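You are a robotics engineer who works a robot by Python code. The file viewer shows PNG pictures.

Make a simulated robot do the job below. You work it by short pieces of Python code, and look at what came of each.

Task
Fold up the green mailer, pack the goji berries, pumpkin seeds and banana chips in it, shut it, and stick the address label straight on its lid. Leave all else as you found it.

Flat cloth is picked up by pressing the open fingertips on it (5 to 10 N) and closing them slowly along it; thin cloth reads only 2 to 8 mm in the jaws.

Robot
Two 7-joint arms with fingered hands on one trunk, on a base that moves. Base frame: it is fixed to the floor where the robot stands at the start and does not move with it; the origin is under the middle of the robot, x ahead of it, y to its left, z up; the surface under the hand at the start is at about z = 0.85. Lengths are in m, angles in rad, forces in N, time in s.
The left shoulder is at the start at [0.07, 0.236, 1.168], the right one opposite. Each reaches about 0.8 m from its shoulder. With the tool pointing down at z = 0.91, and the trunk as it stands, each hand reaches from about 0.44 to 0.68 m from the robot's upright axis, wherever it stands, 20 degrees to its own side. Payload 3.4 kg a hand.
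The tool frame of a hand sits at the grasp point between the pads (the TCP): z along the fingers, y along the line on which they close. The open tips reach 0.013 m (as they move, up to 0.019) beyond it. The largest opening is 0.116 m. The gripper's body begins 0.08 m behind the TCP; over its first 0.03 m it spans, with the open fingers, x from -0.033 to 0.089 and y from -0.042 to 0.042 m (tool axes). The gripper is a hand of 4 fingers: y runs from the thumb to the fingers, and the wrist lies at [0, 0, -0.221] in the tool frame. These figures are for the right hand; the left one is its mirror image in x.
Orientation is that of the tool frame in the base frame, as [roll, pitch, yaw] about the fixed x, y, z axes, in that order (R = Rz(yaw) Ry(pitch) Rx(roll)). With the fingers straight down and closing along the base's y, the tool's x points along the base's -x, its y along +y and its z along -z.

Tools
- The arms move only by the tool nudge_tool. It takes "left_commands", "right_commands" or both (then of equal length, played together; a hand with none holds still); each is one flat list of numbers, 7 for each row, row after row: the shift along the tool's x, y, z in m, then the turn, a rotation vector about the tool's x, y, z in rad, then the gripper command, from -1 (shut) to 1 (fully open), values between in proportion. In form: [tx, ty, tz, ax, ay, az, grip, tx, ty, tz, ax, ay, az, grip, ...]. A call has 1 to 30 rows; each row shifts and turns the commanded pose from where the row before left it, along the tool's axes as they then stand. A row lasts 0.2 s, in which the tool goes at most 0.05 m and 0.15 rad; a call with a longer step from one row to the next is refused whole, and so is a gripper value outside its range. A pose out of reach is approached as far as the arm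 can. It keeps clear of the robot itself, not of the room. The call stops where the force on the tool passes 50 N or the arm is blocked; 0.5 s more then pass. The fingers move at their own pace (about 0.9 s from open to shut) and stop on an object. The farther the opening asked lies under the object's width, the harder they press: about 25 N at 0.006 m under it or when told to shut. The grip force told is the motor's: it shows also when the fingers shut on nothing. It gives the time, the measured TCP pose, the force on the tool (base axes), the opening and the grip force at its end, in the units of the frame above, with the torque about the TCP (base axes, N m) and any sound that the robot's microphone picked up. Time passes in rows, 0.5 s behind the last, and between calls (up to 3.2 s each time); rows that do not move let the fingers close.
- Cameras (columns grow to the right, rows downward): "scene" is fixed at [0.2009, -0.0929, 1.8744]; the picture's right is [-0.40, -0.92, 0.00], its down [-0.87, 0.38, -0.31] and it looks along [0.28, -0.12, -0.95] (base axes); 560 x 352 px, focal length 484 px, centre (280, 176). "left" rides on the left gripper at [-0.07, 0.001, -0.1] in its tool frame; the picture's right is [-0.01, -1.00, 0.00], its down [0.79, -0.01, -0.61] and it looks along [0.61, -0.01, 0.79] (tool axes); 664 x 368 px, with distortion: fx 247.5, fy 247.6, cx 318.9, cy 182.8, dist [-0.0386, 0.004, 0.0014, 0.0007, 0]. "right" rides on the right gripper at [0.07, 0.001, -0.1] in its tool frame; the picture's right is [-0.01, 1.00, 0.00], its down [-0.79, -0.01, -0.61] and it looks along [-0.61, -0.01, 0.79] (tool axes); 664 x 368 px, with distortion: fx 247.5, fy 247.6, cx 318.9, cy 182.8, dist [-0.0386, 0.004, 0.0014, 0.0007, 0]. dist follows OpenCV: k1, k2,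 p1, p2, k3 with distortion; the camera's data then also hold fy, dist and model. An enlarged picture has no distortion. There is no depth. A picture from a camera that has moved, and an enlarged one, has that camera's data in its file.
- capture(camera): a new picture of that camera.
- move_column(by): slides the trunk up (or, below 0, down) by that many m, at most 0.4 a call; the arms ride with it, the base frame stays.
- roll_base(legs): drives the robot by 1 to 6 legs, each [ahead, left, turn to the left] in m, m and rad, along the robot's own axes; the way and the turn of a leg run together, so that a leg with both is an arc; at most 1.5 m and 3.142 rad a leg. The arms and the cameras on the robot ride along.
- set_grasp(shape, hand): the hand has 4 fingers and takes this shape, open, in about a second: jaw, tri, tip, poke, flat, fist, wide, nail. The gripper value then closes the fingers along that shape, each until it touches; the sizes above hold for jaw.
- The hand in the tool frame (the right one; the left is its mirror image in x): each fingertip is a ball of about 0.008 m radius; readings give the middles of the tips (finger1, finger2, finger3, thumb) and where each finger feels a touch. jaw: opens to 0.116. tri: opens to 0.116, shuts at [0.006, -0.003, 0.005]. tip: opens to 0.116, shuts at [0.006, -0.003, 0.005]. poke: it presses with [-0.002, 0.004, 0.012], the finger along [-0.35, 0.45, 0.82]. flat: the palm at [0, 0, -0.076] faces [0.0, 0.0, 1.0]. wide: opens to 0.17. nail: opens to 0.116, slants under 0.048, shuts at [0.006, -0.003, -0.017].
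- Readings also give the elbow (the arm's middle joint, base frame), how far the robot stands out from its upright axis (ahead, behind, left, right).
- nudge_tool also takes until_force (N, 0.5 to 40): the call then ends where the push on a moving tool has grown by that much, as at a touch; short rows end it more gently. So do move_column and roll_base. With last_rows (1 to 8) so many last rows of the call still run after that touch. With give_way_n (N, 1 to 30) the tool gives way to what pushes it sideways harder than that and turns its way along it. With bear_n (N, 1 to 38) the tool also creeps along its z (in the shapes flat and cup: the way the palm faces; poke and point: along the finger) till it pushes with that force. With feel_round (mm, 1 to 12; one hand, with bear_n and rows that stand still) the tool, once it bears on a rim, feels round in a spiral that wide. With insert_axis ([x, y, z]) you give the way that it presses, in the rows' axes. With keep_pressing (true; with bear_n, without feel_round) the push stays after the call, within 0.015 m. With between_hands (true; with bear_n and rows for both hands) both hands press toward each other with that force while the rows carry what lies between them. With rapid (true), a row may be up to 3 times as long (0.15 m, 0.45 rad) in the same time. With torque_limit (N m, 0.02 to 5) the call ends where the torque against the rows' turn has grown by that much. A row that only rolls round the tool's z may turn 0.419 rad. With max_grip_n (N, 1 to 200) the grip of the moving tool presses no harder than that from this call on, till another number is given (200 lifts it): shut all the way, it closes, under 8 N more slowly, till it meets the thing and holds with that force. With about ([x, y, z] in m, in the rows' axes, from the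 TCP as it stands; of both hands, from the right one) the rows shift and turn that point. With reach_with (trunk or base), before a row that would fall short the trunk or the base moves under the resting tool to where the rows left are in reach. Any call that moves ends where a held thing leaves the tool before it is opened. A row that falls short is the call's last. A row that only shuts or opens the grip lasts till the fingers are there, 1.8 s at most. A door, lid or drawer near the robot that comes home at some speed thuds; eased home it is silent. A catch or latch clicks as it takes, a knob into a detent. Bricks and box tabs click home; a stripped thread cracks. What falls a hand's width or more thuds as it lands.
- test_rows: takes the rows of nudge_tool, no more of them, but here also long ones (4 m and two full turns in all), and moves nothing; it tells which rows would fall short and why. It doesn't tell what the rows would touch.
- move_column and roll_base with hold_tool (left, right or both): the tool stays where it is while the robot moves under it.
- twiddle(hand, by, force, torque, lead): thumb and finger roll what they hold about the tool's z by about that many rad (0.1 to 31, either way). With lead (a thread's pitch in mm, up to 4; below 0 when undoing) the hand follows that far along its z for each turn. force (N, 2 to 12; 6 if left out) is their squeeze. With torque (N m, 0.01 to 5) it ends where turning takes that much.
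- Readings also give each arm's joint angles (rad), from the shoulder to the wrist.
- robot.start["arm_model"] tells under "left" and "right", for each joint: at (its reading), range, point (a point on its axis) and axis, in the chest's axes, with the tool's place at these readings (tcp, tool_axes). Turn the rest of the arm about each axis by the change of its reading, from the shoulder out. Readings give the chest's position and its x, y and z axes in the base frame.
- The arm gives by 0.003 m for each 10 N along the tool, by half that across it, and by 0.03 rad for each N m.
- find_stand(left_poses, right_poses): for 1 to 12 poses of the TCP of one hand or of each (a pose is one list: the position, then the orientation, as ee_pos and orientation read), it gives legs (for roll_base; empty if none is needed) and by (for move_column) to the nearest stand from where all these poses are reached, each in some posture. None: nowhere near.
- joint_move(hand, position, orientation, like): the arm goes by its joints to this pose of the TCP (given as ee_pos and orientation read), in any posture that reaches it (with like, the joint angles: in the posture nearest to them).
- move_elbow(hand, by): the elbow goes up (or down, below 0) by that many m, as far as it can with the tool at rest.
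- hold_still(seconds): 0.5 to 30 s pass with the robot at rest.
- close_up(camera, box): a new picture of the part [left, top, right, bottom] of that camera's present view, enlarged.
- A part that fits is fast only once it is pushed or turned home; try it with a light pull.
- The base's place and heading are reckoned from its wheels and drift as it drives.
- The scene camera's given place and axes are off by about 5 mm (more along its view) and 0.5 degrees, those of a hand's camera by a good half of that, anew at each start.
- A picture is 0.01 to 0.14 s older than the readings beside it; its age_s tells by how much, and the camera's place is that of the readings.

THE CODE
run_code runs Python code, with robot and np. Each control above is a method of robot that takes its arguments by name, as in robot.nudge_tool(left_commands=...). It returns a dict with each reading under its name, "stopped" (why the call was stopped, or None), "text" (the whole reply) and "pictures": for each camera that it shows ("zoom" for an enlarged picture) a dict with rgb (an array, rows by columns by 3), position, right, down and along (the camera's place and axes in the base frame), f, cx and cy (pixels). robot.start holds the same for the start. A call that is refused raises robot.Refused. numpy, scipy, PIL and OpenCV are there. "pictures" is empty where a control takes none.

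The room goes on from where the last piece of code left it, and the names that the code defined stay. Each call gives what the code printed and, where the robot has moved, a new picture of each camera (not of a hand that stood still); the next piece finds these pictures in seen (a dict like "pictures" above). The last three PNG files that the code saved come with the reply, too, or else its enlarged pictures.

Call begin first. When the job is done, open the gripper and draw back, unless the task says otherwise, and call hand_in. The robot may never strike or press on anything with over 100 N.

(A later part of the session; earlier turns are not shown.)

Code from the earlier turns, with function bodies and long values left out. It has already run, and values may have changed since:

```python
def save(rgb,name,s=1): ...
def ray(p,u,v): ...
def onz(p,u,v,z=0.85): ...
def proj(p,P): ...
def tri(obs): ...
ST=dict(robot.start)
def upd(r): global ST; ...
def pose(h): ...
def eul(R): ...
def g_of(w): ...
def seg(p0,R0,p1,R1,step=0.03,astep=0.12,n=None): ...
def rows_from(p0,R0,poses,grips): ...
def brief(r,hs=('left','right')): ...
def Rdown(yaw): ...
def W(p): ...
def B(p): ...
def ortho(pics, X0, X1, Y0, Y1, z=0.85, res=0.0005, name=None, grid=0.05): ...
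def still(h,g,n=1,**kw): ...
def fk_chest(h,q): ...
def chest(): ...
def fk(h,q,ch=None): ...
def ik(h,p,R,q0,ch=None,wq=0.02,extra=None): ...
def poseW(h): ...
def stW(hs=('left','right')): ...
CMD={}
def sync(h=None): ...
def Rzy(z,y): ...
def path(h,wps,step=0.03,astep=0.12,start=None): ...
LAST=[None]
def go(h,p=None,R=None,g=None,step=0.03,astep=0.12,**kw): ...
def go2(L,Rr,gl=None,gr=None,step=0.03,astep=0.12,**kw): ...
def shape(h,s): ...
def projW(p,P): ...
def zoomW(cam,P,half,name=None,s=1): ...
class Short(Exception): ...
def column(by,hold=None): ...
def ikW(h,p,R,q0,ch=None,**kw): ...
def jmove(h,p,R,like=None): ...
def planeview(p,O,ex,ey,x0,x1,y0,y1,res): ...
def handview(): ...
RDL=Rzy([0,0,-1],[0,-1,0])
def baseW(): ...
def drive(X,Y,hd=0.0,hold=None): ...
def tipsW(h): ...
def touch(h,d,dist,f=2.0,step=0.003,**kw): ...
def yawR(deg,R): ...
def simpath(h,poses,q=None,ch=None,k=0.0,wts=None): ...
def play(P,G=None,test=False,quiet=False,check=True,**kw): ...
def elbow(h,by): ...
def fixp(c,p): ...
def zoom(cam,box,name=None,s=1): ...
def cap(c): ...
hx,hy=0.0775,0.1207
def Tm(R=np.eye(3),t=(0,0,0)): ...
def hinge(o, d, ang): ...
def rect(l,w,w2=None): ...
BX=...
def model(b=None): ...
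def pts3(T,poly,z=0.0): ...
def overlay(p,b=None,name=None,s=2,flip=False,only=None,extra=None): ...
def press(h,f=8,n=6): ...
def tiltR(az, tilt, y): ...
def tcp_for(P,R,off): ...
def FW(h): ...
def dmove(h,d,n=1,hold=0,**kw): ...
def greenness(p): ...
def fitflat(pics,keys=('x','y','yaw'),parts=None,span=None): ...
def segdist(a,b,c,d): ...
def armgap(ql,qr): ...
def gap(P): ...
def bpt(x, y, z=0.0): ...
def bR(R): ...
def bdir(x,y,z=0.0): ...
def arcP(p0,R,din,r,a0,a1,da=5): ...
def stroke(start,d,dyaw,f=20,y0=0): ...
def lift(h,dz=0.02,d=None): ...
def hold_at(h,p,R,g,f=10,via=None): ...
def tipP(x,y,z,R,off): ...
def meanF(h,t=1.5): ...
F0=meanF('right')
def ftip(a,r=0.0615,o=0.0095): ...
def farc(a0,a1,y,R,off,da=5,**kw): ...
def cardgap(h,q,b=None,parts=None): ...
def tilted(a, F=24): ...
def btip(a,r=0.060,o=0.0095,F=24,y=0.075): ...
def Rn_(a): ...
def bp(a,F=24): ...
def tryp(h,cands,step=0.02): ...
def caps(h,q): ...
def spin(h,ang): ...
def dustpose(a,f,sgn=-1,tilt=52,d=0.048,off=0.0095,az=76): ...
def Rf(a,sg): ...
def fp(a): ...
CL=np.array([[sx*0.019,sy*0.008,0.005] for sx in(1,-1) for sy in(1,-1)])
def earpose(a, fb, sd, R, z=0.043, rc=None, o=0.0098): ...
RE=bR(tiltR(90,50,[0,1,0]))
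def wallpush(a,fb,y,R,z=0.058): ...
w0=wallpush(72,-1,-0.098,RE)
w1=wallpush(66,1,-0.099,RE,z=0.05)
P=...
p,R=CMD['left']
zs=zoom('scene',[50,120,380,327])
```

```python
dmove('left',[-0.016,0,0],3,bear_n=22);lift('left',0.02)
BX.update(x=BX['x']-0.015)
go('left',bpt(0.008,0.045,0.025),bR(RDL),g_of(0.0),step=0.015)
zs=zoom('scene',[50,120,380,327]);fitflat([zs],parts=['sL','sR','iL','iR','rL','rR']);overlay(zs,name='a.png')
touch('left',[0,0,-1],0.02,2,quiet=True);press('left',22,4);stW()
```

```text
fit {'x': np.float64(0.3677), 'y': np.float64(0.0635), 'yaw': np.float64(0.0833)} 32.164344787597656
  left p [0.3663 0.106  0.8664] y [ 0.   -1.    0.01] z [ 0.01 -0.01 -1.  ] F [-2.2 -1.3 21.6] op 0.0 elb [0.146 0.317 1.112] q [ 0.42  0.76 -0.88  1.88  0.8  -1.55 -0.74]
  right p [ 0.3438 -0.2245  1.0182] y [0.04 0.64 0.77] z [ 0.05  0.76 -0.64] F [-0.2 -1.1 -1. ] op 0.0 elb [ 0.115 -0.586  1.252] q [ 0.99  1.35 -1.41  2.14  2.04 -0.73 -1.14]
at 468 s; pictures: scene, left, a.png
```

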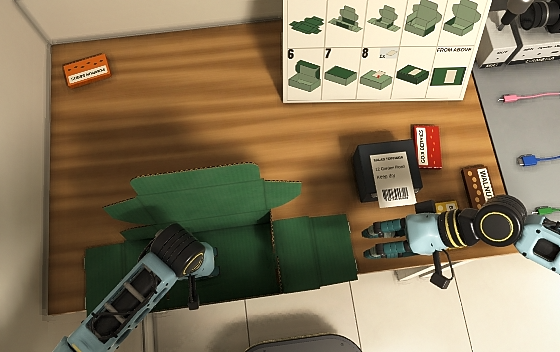

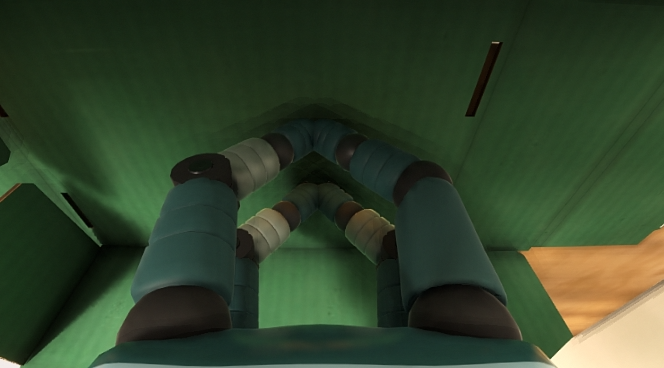

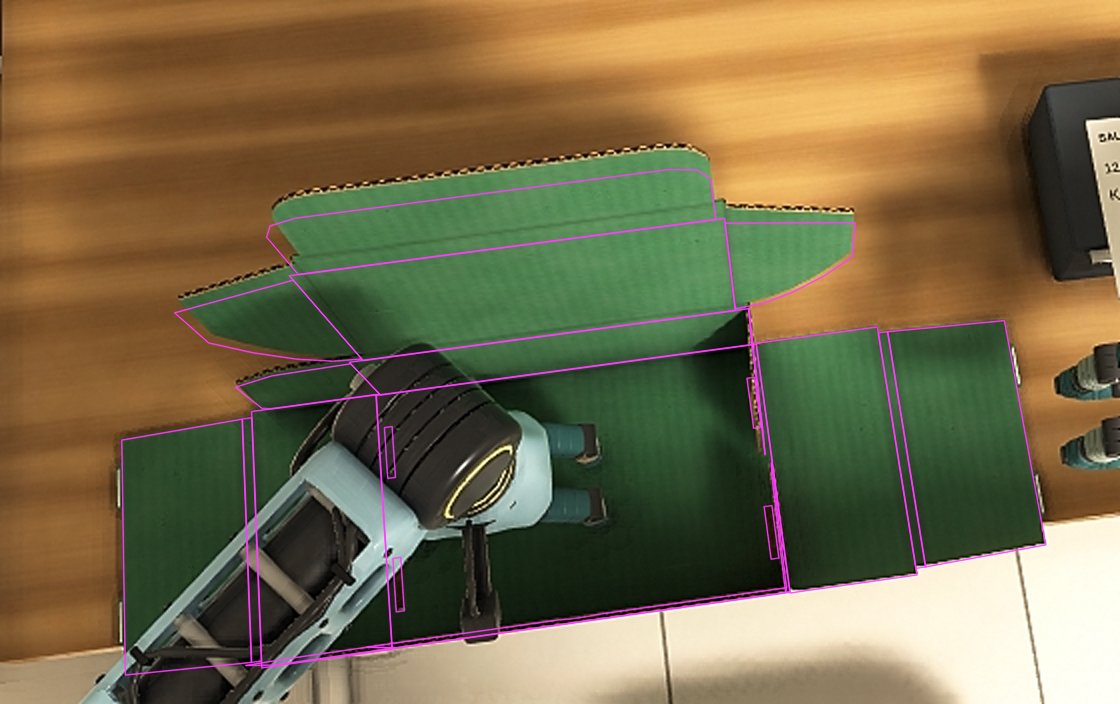

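```python
go('right',[0.33,-0.2,1.0],bR(tiltR(40,30,[0.7,0.7,0])))
shape('right','nail');still('right',g_of(0.048))
def Raz(az,tilt,sd=-1):
    # right hand (sd=-1): az 0 = pointing ahead, 90 = pointing to the box; mirrored for the left
    a=-sd*az;return bR(tiltR(a,tilt,[np.cos(np.radians(a)),np.sin(np.radians(a)),0]))
NO=np.array([0,-0.028,-0.013])
def sp(x,s,z,az,tilt=32,sd=-1): R=Raz(az,tilt,sd);return (tcp_for(bpt(x,sd*(hy+s),z),R,NO),R)
def flappose(a,psi,tilt,sd=-1,r=0.052,o=0.0095,off=NO,x=0.0):
    n='R' if sd<0 else 'L';T=model({'s'+n:a,'r'+n:psi/2,'i'+n:psi/2})['i'+n][0]
    R=Raz(90,tilt,sd);return (tcp_for((T@np.array([r,0,-o,1]))[:3]+bdir(x,0),R,off),R)
h='right'
Pa=path(h,[sp(-0.11,0.152,0.05,0),sp(-0.11,0.152,-0.012,0)],0.02)
Pb=path(h,[sp(-0.069,0.152,-0.012,0)],0.008,start=Pa[-1])
Pc=path(h,[sp(-0.069,0.152,0.011,0),sp(-0.045,0.15,0.025,0)],0.008,start=Pb[-1])
Pc+=[sp(-0.045+0.045*t,0.15-0.015*t,0.025+0.003*t,90*t) for t in np.linspace(0,1,16)[1:]]
Pd=[flappose(a,22*min(1,a/30),32) for a in np.arange(13,92,3.9)]
ok=play({h:Pa+Pb+Pc+Pd},test=True);print(gap({h:Pa+Pb+Pc+Pd}),Pc[-1][0],Pd[0][0])
if ok:
    play({h:Pa});play({h:Pb},until_force=3);play({h:Pc[:7]});print(meanF(h,0.5)-F0,LAST[0].get('right_touch'))
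```

```text
test: right hand would fall short: row 1 (row 1: joint 4 at its end (1 is at the shoulder); short by 0.022 m and 0.157 rad; another posture of the arm reaches the last pose; with reach_with the robot looks for a place from which the rows are in reach)
0.049 [ 0.368  -0.1616  0.8818] [ 0.368  -0.1599  0.8858]
at 474 s; pictures: scene, right
```

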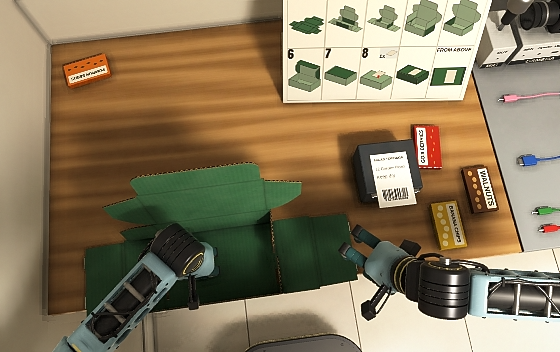

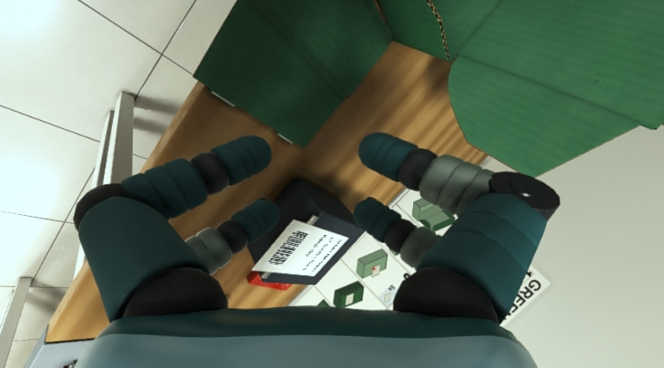

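```python
Pa=path(h,[([0.33,-0.2,0.92],None),sp(-0.11,0.152,0.04,0),sp(-0.11,0.152,-0.012,0)],0.02)
ok=play({h:Pa+Pb+Pc+Pd},test=True);print([x[0].round(1) for x in simpath(h,Pa+Pb+Pc+Pd,k=0.1)[::6]])
if ok:
    play({h:Pa});play({h:Pb},until_force=3);play({h:Pc[:7]});print(meanF(h,0.5)-F0,LAST[0].get('right_touch'))
```

```text
test: every row is in reach
[array([ 0.9,  1.1, -1.5,  2.5,  0.7, -1.1,  0.7]), array([ 0.6,  1. , -1.5,  2.4,  0.2, -1.2,  1.1]), array([ 0.4,  0.8, -1.5,  2.2, -0.1, -1.4,  1.5]), array([ 0.4,  0.8, -1.4,  2.1, -0.1, -1.3,  1.4]), array([ 0.4,  0.8, -1.3,  2.2,  0. , -1.4,  1.4]), array([ 0.5,  0.9, -1.3,  2.1,  0.2, -1.1,  1. ]), array([ 0.7,  0.9, -1.4,  2. ,  0.8, -0.8,  0.1]), array([ 0.9,  0.8, -1.5,  1.8,  1.4, -0.8, -0.7]), array([ 0.9,  0.8, -1.4,  1.9,  1.4, -1. , -0.6]), array([ 1. ,  0.7, -1.3,  1.9,  1.3, -1.1, -0.4]), array([ 1. ,  0.5, -1.3,  1.9,  1.3, -1.1, -0.3])]
[-0.2555  1.2786 -1.1   ] [None, None, None, [0.0221, -0.0426, -0.0387]]
at 483 s; pictures: scene, right
```

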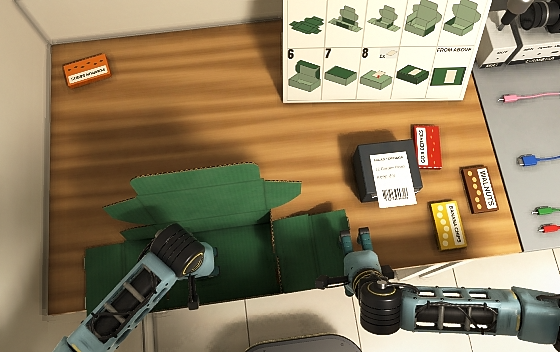

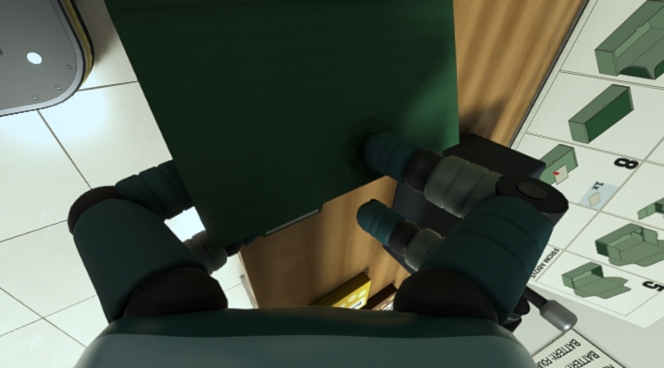

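```python
Pc2=path(h,[sp(-0.048,0.15,0.025,0,40)],0.008)+[sp(-0.048+0.048*t,0.15-0.012*np.clip(2*t-1,0,1),0.025+0.003*t,90*t,40) for t in np.linspace(0,1,16)[1:]]
Pd=[flappose(a,22*min(1,a/30),40-10*np.clip((a-30)/60,0,1)) for a in np.arange(13,92,3.9)]
if play({h:Pc2+Pd},test=True):
    play({h:Pc2});print(meanF(h,0.5)-F0,LAST[0].get('right_touch'));save(cap('right')['rgb'],'a.png')
    play({h:Pd[:13]});print(meanF(h,0.5)-F0,LAST[0].get('right_touch'))
    overlay(cap('right'),dict(sR=60,rR=11,iR=11),name='b.png',flip=True)
```

```text
test: every row is in reach
[ 0.5506  0.2586 -0.4   ] [None, None, [-0.0192, -0.0214, -0.0181], None]
[ 0.2617  0.1774 -1.3   ] [None, None, [-0.0184, -0.0218, -0.0111], [0.019, -0.0221, -0.0115]]
at 491 s; pictures: scene, right, a.png, b.png
```

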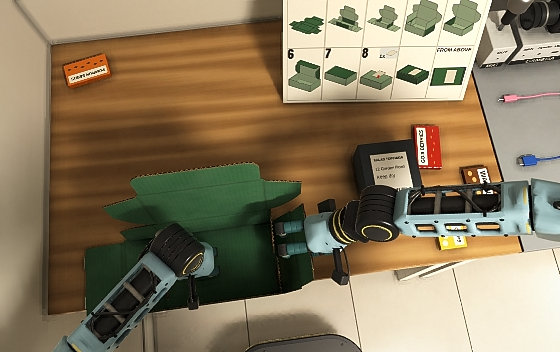

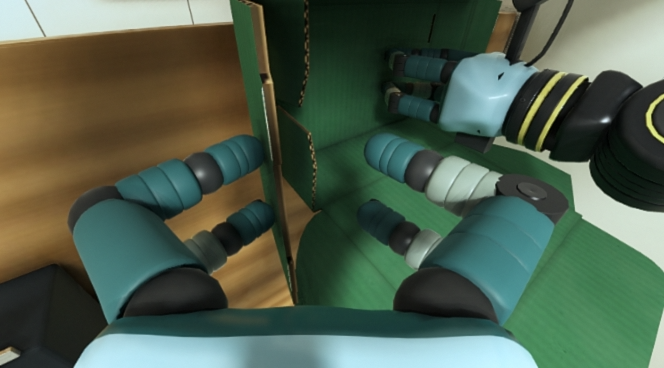

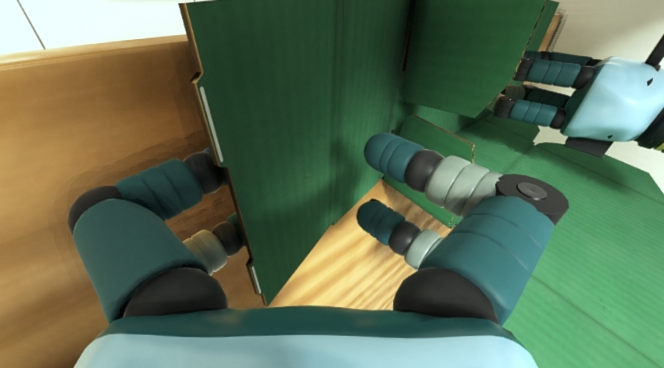

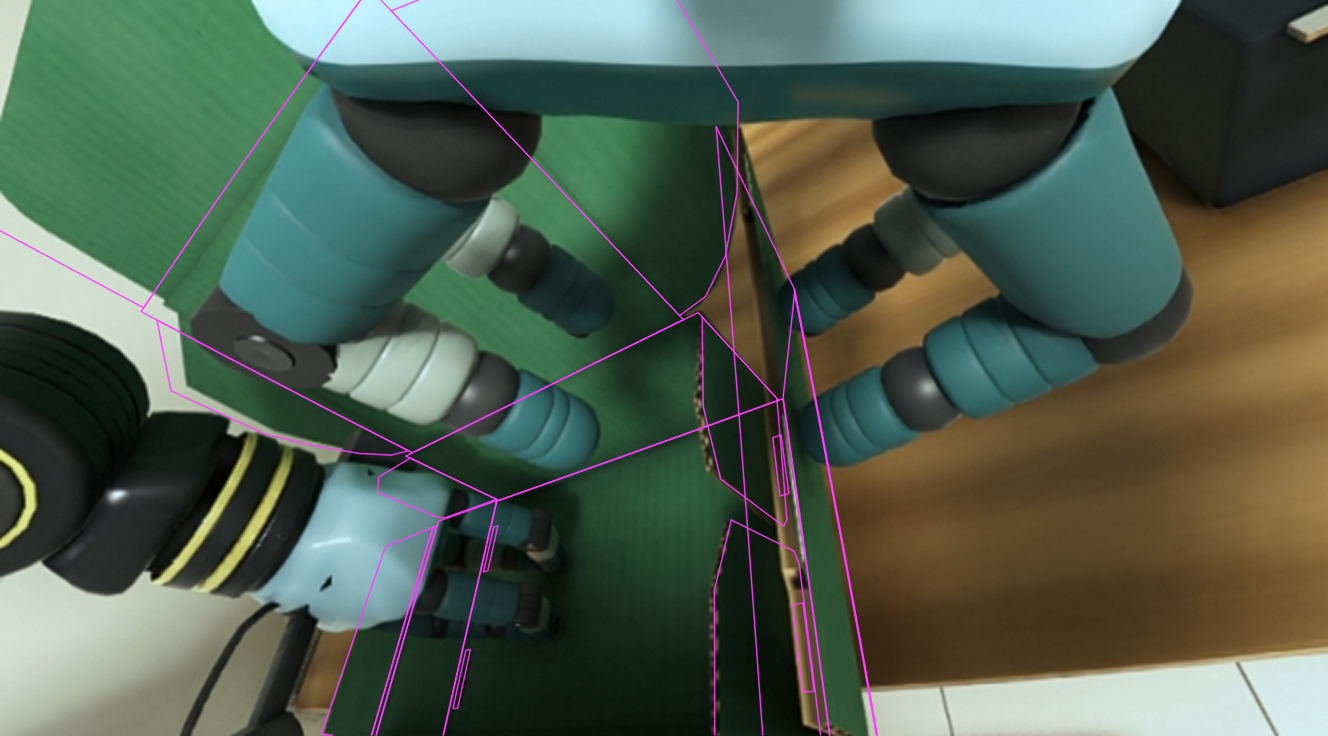

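```python
Pe_=[flappose(90.5,ps,30) for ps in np.arange(26,63,4)]
print(gap({h:Pd[13:]+Pe_}))
play({h:Pd[13:]});print(meanF(h,0.5)-F0,LAST[0].get('right_touch'))
play({h:Pe_});print(meanF(h,0.5)-F0,LAST[0].get('right_touch'))
overlay(cap('right'),dict(sR=90.5,rR=31,iR=31),name='b.png',flip=True)
overlay(zoom('scene',[190,180,350,281]),dict(sR=90.5,rR=31,iR=31),name='a.png')
```

```text
0.019
[ 0.1082 -0.3851  0.1   ] [None, None, [-0.0187, -0.0256, -0.0059], [0.0187, -0.0276, -0.0063]]
[-0.6349 -0.6978  2.    ] [None, None, None, [0.0194, -0.0288, -0.004]]
at 496 s; pictures: scene, right, b.png, a.png
```

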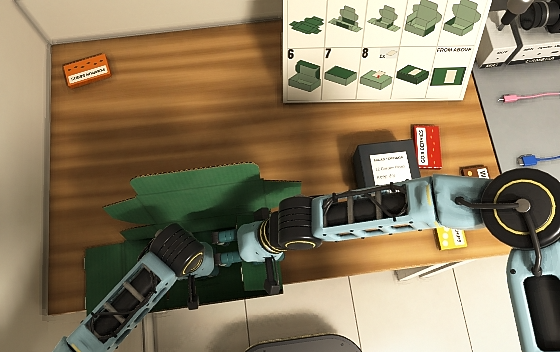

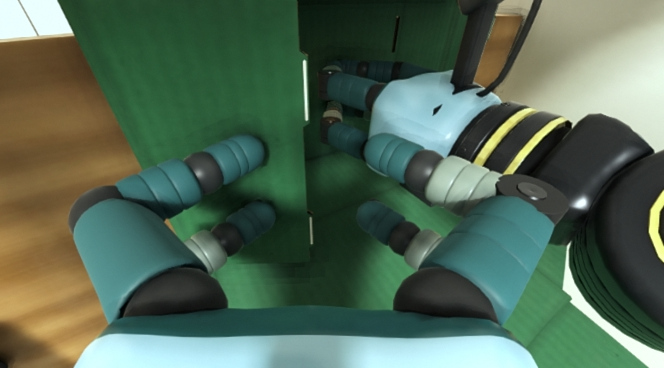

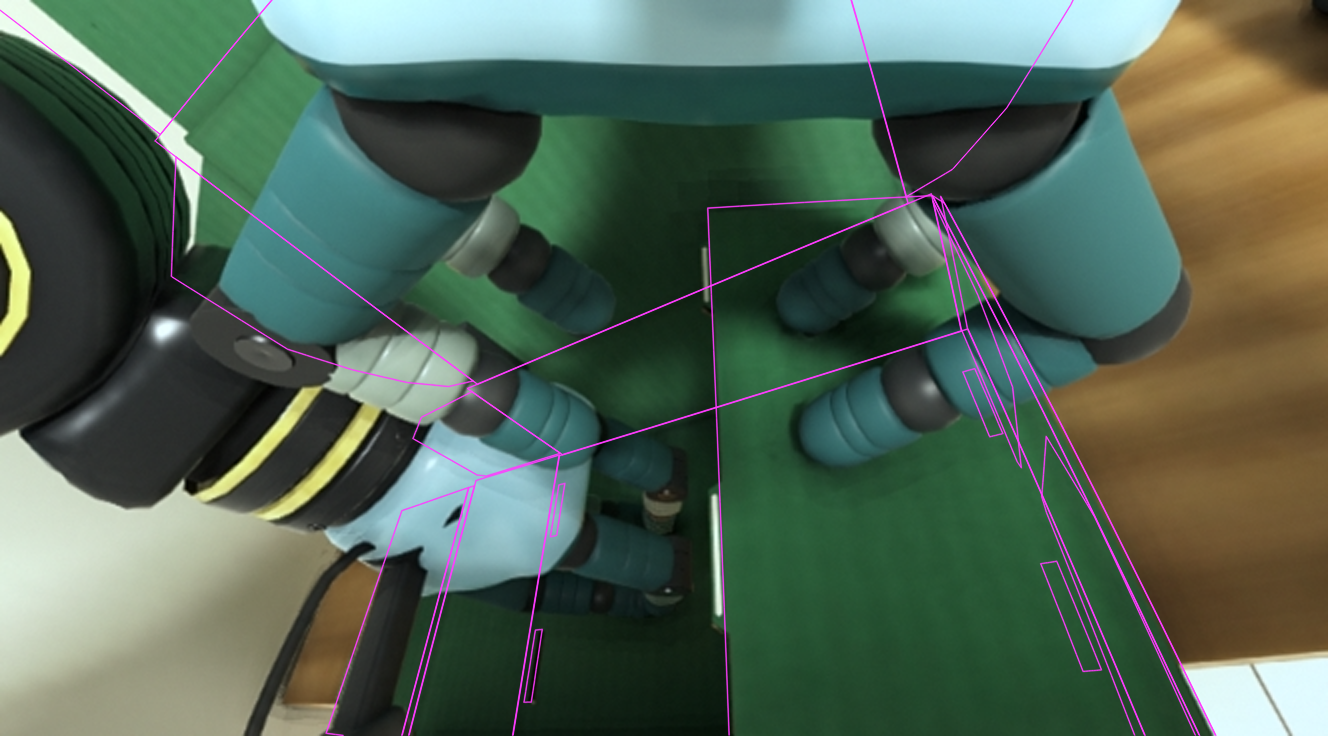

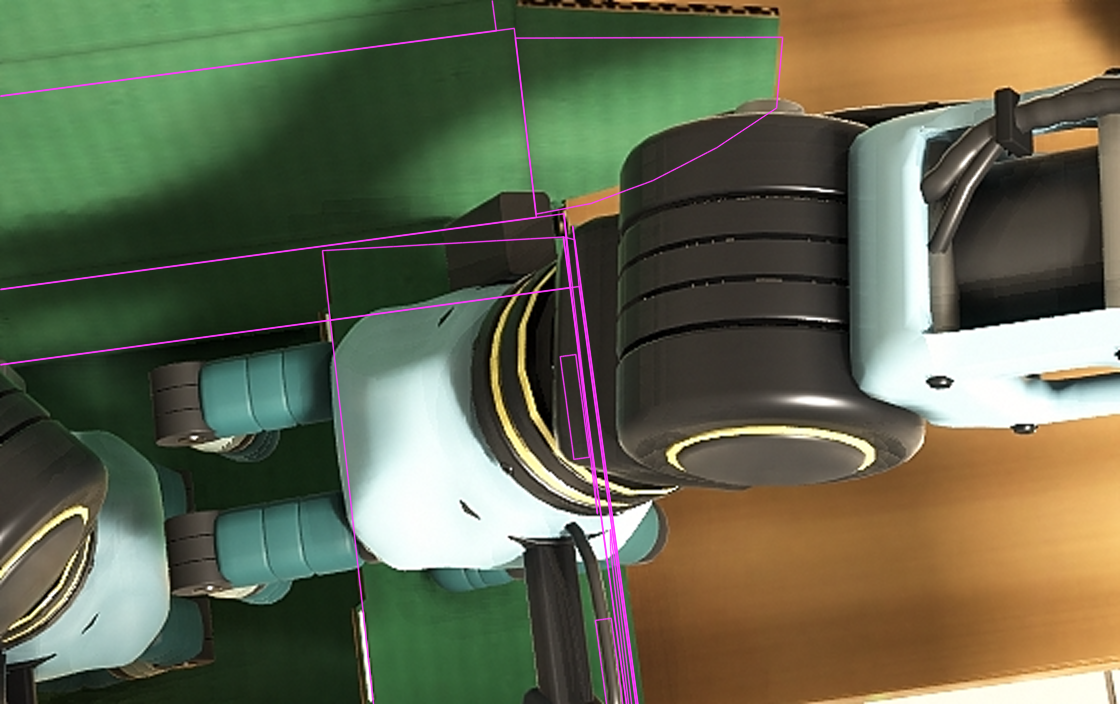

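```python
play({h:[flappose(90.5-32*t,62-38*t,30) for t in np.linspace(0,1,12)[1:]]});print(meanF(h,0.5)-F0,LAST[0].get('right_touch'))
pr=cap('right');overlay(pr,dict(sR=63,rR=14,iR=14),name='b.png',flip=True)
overlay(zoom('scene',[190,180,350,281]),dict(sR=63,rR=14,iR=14),name='a.png')
```

```text
[ 0.7972  0.1202 -0.7   ] None
at 499 s; pictures: scene, right, b.png, a.png
```

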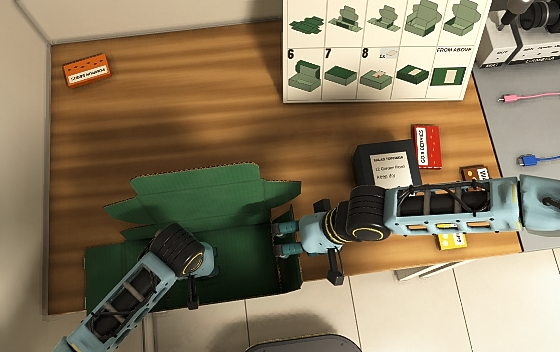

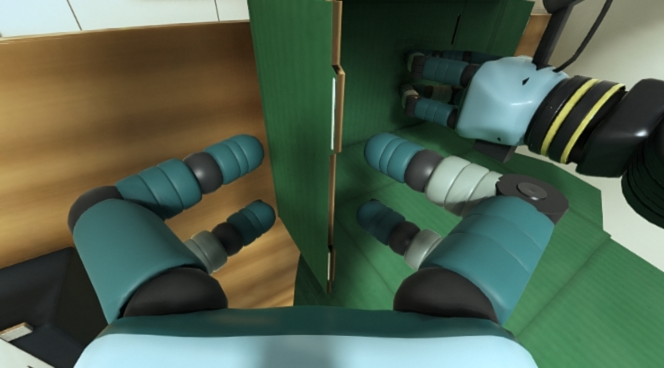

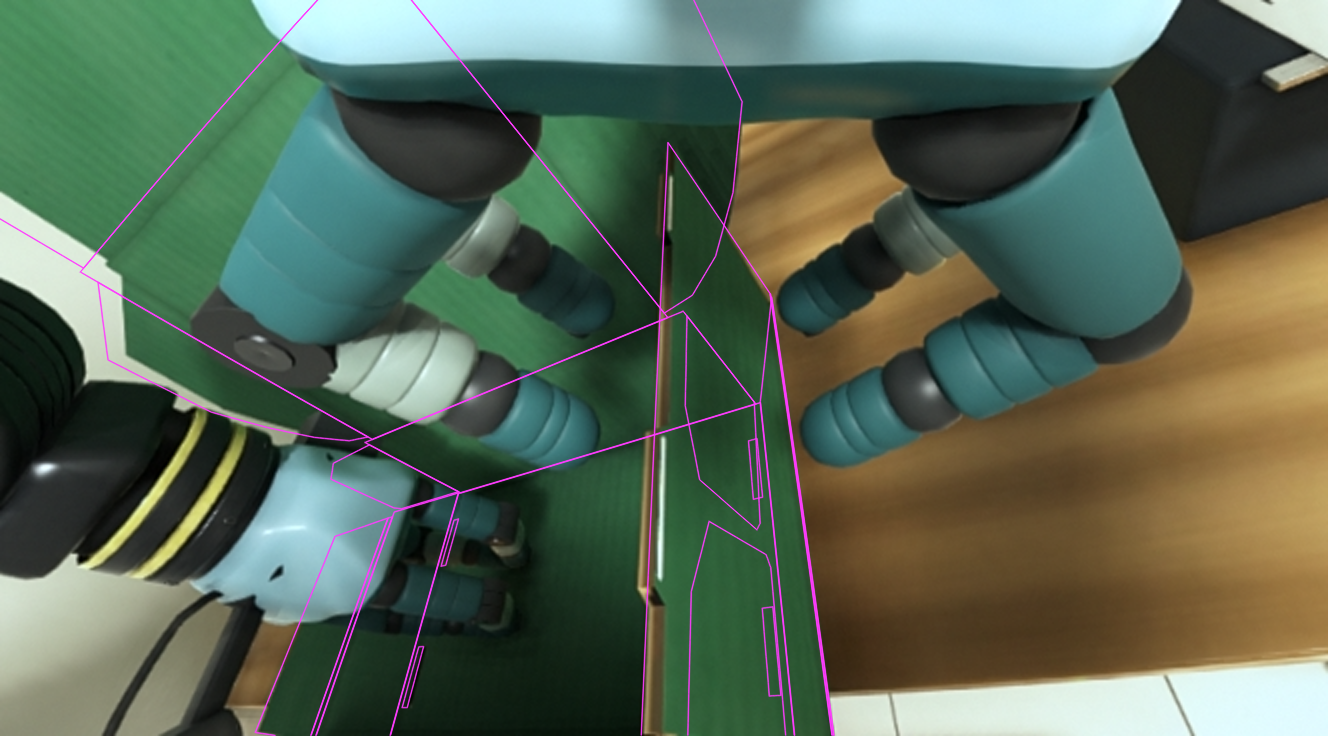

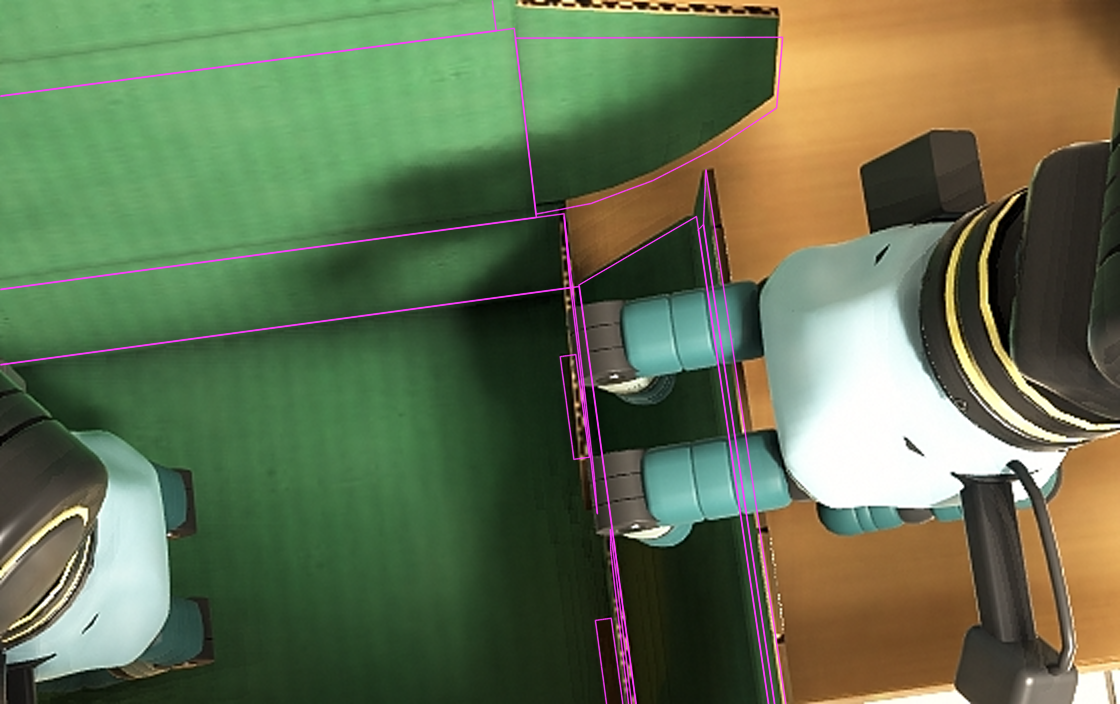

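```python
def rollpose(a,psi,sd=-1,r=0.052,wfix=None):
    tau=28*np.clip((150-psi)/60,0,1)
    n='R' if sd<0 else 'L';T=model({'s'+n:a,'r'+n:psi/2,'i'+n:psi/2})['i'+n][0]
    P=(T@np.array([r,0,-0.0095,1]))[:3]
    si=hy-sd*((P-bpt(0,0))@bdir(0,1))
    w=0.062 if psi<=90 else min(0.062,(si+0.0108)/np.cos(np.radians(tau))-0.016)
    if wfix is not None: w=wfix
    R=Raz(90,tau,sd);return (tcp_for(P,R,[0,w/2+0.008,0.005]),R),w
def rollrows(L,sd=-1):
    P=[];G=[];wl=0.062
    for a,ps in L:
        w=rollpose(a,ps,sd)[1]
        if wl-w>=0.0033: wl=w
        P.append(rollpose(a,ps,sd,wfix=wl)[0]);G.append(g_of(wl))
    return P,G
dmove(h,[0,0,0.05],3);shape(h,'jaw');still(h,g_of(0.062),max_grip_n=20)
s0=rollpose(52,28)[0]
Pa=path(h,[(s0[0]+[0,0,0.065],s0[1]),s0],0.015)
LL=[(52+38.5*t,28+17*t) for t in np.linspace(0,1,10)[1:]]+[(90.5,ps) for ps in np.arange(50,181,5)]
Pr_,Gr_=rollrows(LL);print(np.round((np.array(Gr_)+1)*0.058,3))
k1=[i for i,x in enumerate(LL) if x[1]==130][0]+1
if play({h:Pa+Pr_},test=True):
    print(gap({h:Pa+Pr_}))
    play({h:Pa});play({h:Pr_[:k1]},{h:Gr_[:k1]});print(meanF(h,0.5)-F0,LAST[0].get('right_touch'),ST['right_opening'])
    overlay(cap('right'),dict(sR=90.5,rR=65,iR=65),name='b.png',flip=True)
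    overlay(cap('left'),dict(sR=90.5,rR=65,iR=65),name='a.png',flip=True)
```

```text
[0.062 0.062 0.062 0.062 0.062 0.062 0.062 0.062 0.062 0.062 0.062 0.062 0.062 0.062 0.062 0.062 0.062 0.062 0.062 0.062 0.058 0.058 0.054 0.054
 0.05  0.05  0.045 0.045 0.039 0.035 0.032 0.028 0.024 0.019 0.015 0.011]
test: every row is in reach
0.043
[0.2742 3.0895 1.6   ] [[0.0193, 0.0306, 0.01], [-0.019, 0.03, 0.0099], None, None] 0.05
at 512 s; pictures: scene, right, b.png, a.png
```

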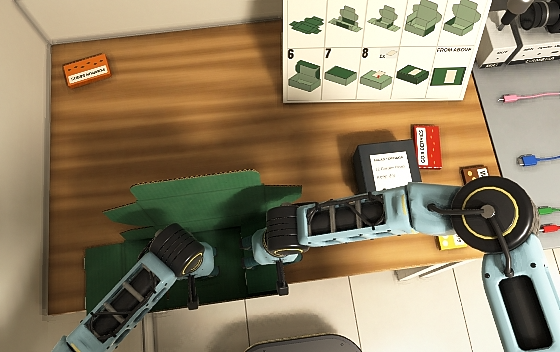

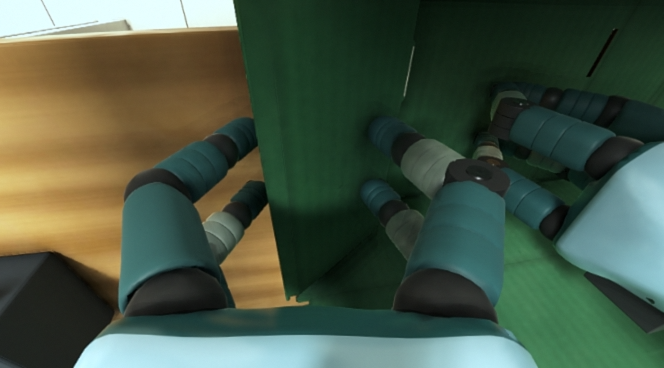

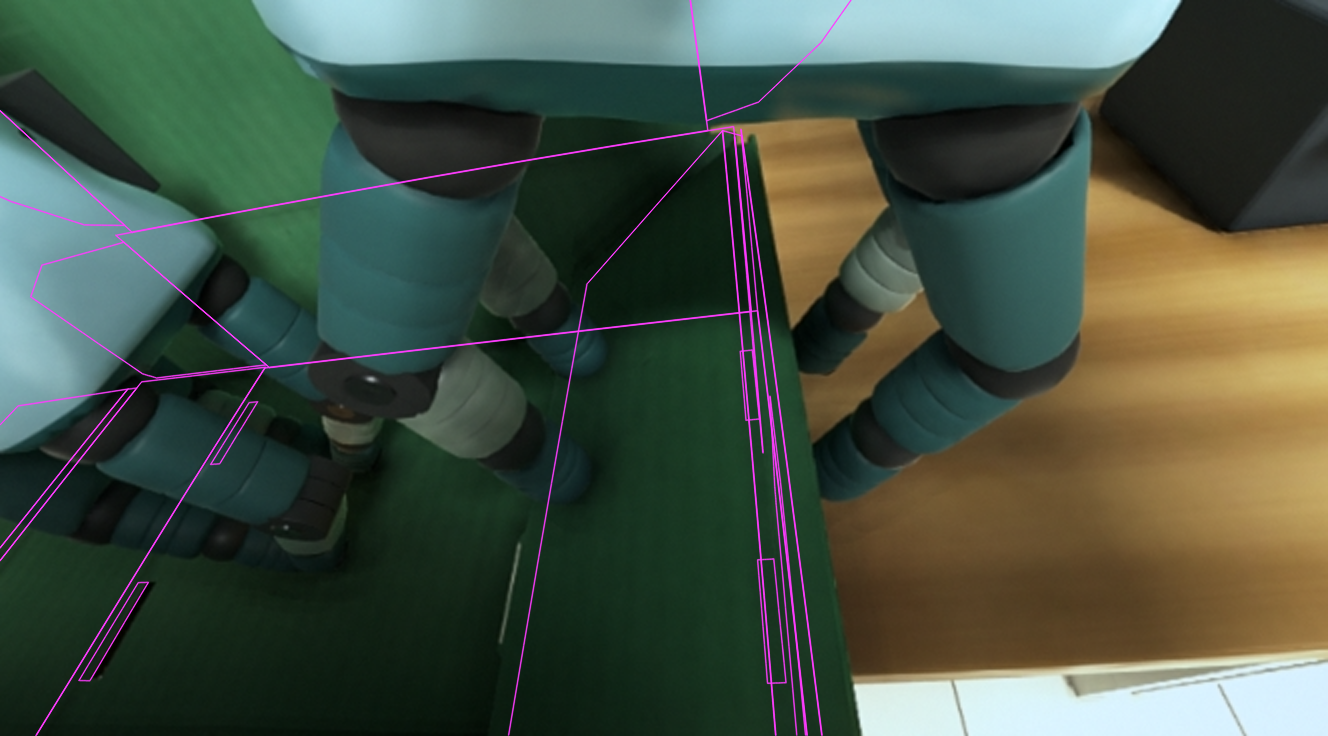

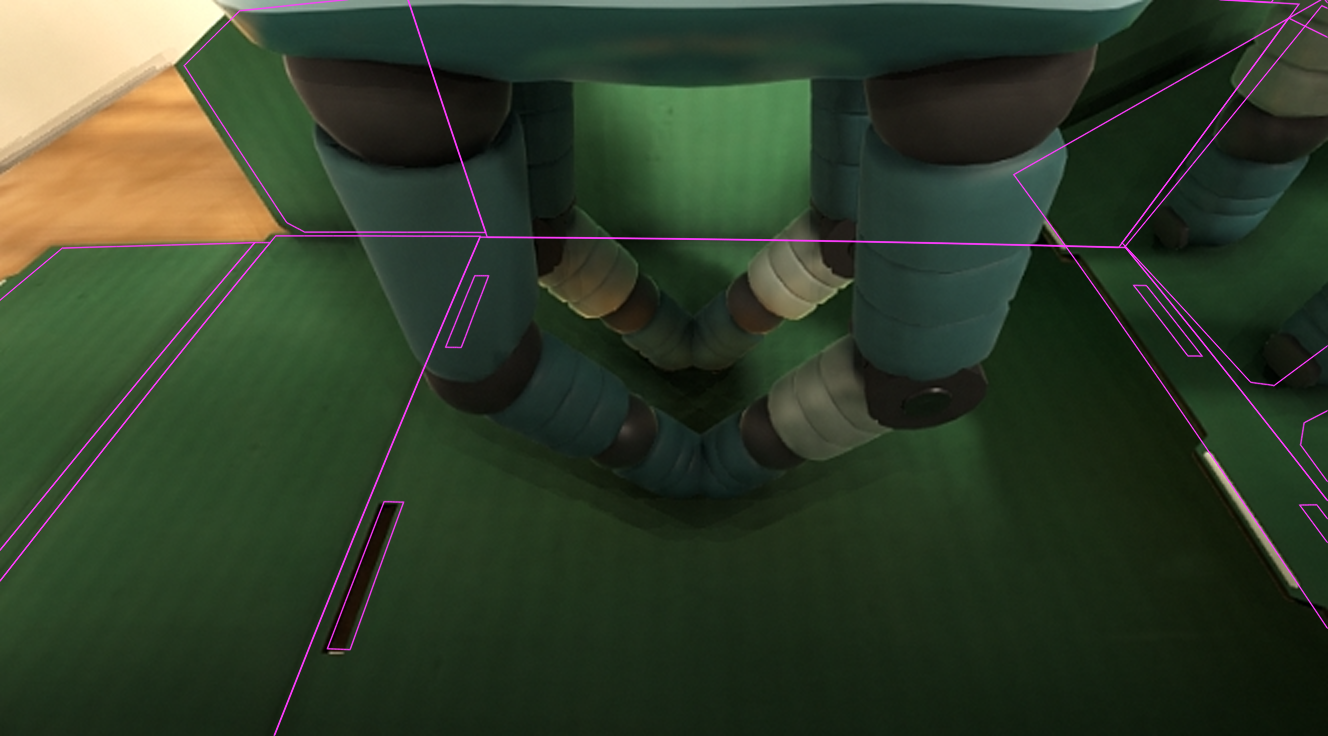

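```python
play({h:Pr_[k1:]},{h:Gr_[k1:]});print(meanF(h,0.5)-F0,LAST[0].get('right_touch'),ST['right_opening'],ST['right_gripper_force'])
print([k for k in LAST[0] if k not in robot.start])
r=still(h,-1,2,max_grip_n=20);print('\n'.join(l for l in r['text'].split('\n') if not l.startswith('left')))
z=zoom('left',[0,0,250,139]);overlay(z,dict(sR=90,rR=90,iR=90),name='a.png',flip=True)
overlay(cap('right'),dict(sR=90,rR=90,iR=90),name='b.png',flip=True)
```

```text
!! right off by [-0.0011  0.0062  0.0108]
[ 0.7352  8.1012 27.3   ] [[0.019, 0.0117, 0.0043], [-0.0187, 0.0119, 0.0034], [-0.0188, -0.0099, 0.0013], [0.019, -0.0098, 0.0023]] 0.0267 19.8
['left_still pressing with', 'right_touch', "right joints allow a turn about the tool's z of"]
time: 515.8
right_ee_pos: [0.3398, -0.1461, 0.8933]
right_orientation: [3.129, 0.011, 2.873]
right_wrist_force: [3.1, 7.8, 26.9]
right_mean force: [2.45, 7.46, 26.81]
right_torque: [0.19, -0.07, -0.06]
right_opening: 0.0267
right_gripper_force: 19.8
right_shape: jaw
right_fingertips: [[0.0183, 0.0153, 0.002], [-0.0193, 0.0164, 0.0026], [-0.019, -0.0149, 0.0025], [0.0193, -0.0151, 0.0022]]
right_touch: [[0.02, 0.0118, 0.0038], [-0.0187, 0.0117, 0.004], [-0.0188, -0.0105, 0.0025], [0.0183, -0.0099, 0.0018]]
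right_joint angles: [1.587, -0.01, -2.178, 1.494, 1.632, -0.955, -0.096]
right_elbow: [0.223, -0.3714, 1.2823]
right joints allow a turn about the tool's z of: [3.142, -2.793]
trunk travel left (down, up): [-0.804, 0.136]
robot x, y, heading: [-0.0498, -0.0798, -0.275]
stands out: [0.444, 0.263, 0.485, 0.3]
chest position: [-0.0538, -0.0766, 1.2974]
chest axes: [[0.9622, -0.2722, 0.0017], [0.2722, 0.9622, -0.0006], [-0.0015, 0.001, 1.0]]
at 516 s; pictures: scene, right, a.png, b.png
```

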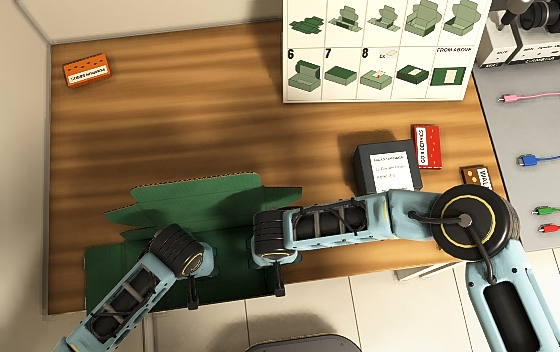

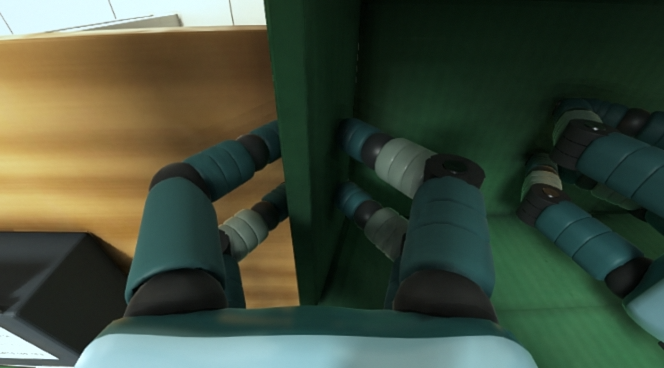

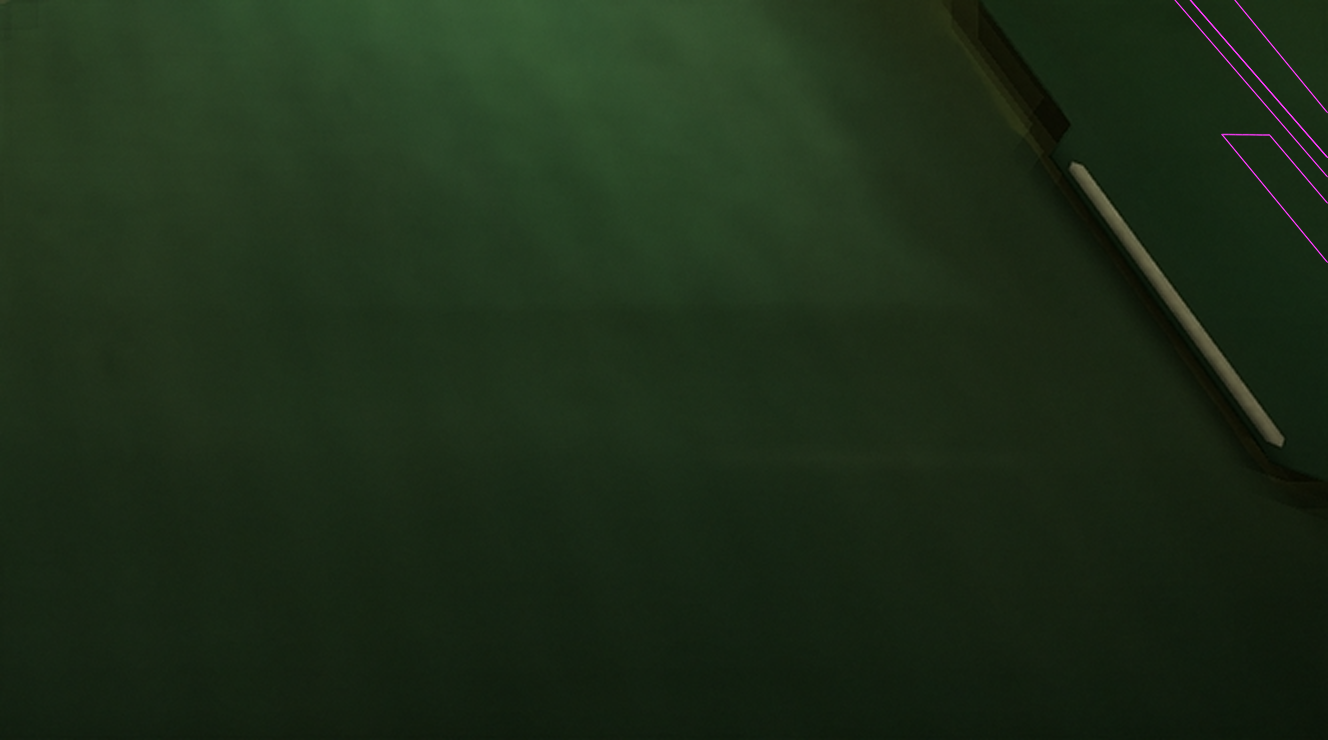

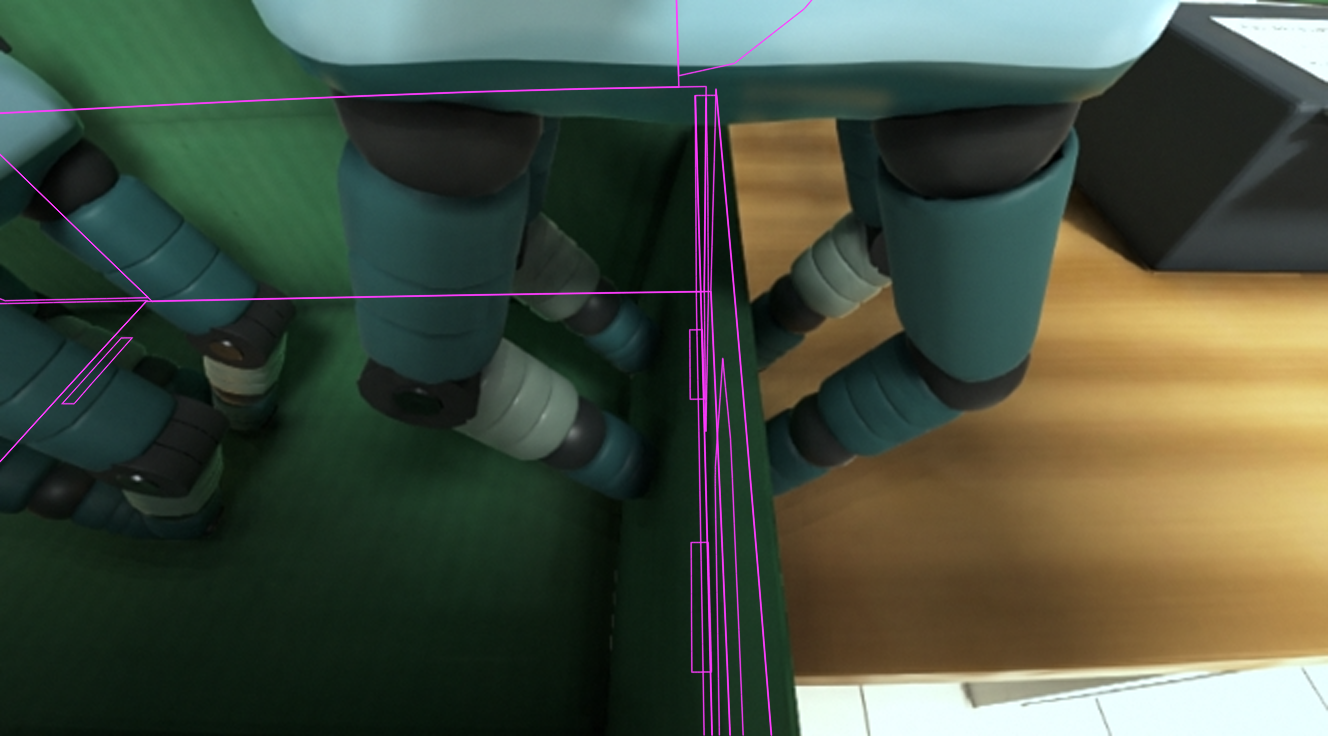

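```python
def snd(r): return [l for l in r['text'].split('\n') if any(w in l.lower() for w in('sound','click','heard','thud','micro'))]
for i in range(4):
    r=dmove(h,[0,0.0008,0.0035],1,hold=2,quiet=True);print(FW(h).round(1),poseW(h)[0],ST['right_opening'],r.get('right_touch'),snd(r))
z=zoom('left',[0,0,250,139]);overlay(z,dict(sR=90,rR=90,iR=90),name='a.png',flip=True)
```

```text
[ 0.2  6.7 18.3] [ 0.3668 -0.0488  0.8937] 0.026 [[0.0194, 0.0123, 0.0045], [-0.0194, 0.0115, 0.0034], [-0.019, -0.0106, 0.0028], [0.0188, -0.0101, 0.0014]] []
[-0.5  6.2 11. ] [ 0.3672 -0.0491  0.8939] 0.0255 [[0.0197, 0.0106, 0.0042], [-0.0186, 0.0112, 0.0036], [-0.0189, -0.0102, 0.0021], [0.0198, -0.0104, 0.0022]] []
[ 0.8 -1.2  0.7] [ 0.3677 -0.0521  0.8925] 0.0216 [[0.019, 0.0038, 0.0003], [-0.0189, 0.003, -0.0001], [-0.0185, -0.0057, 0.0007], [0.0185, -0.0063, 0.0009]] []
[ 0.8 -3.5 -0.5] [ 0.3676 -0.0526  0.8939] 0.0173 [[0.0192, 0.0041, 0.0019], [-0.0192, 0.0034, 0.0025], [-0.0186, -0.0048, 0.0023], [0.0192, -0.0059, 0.0021]] []
at 519 s; pictures: scene, right, a.png
```

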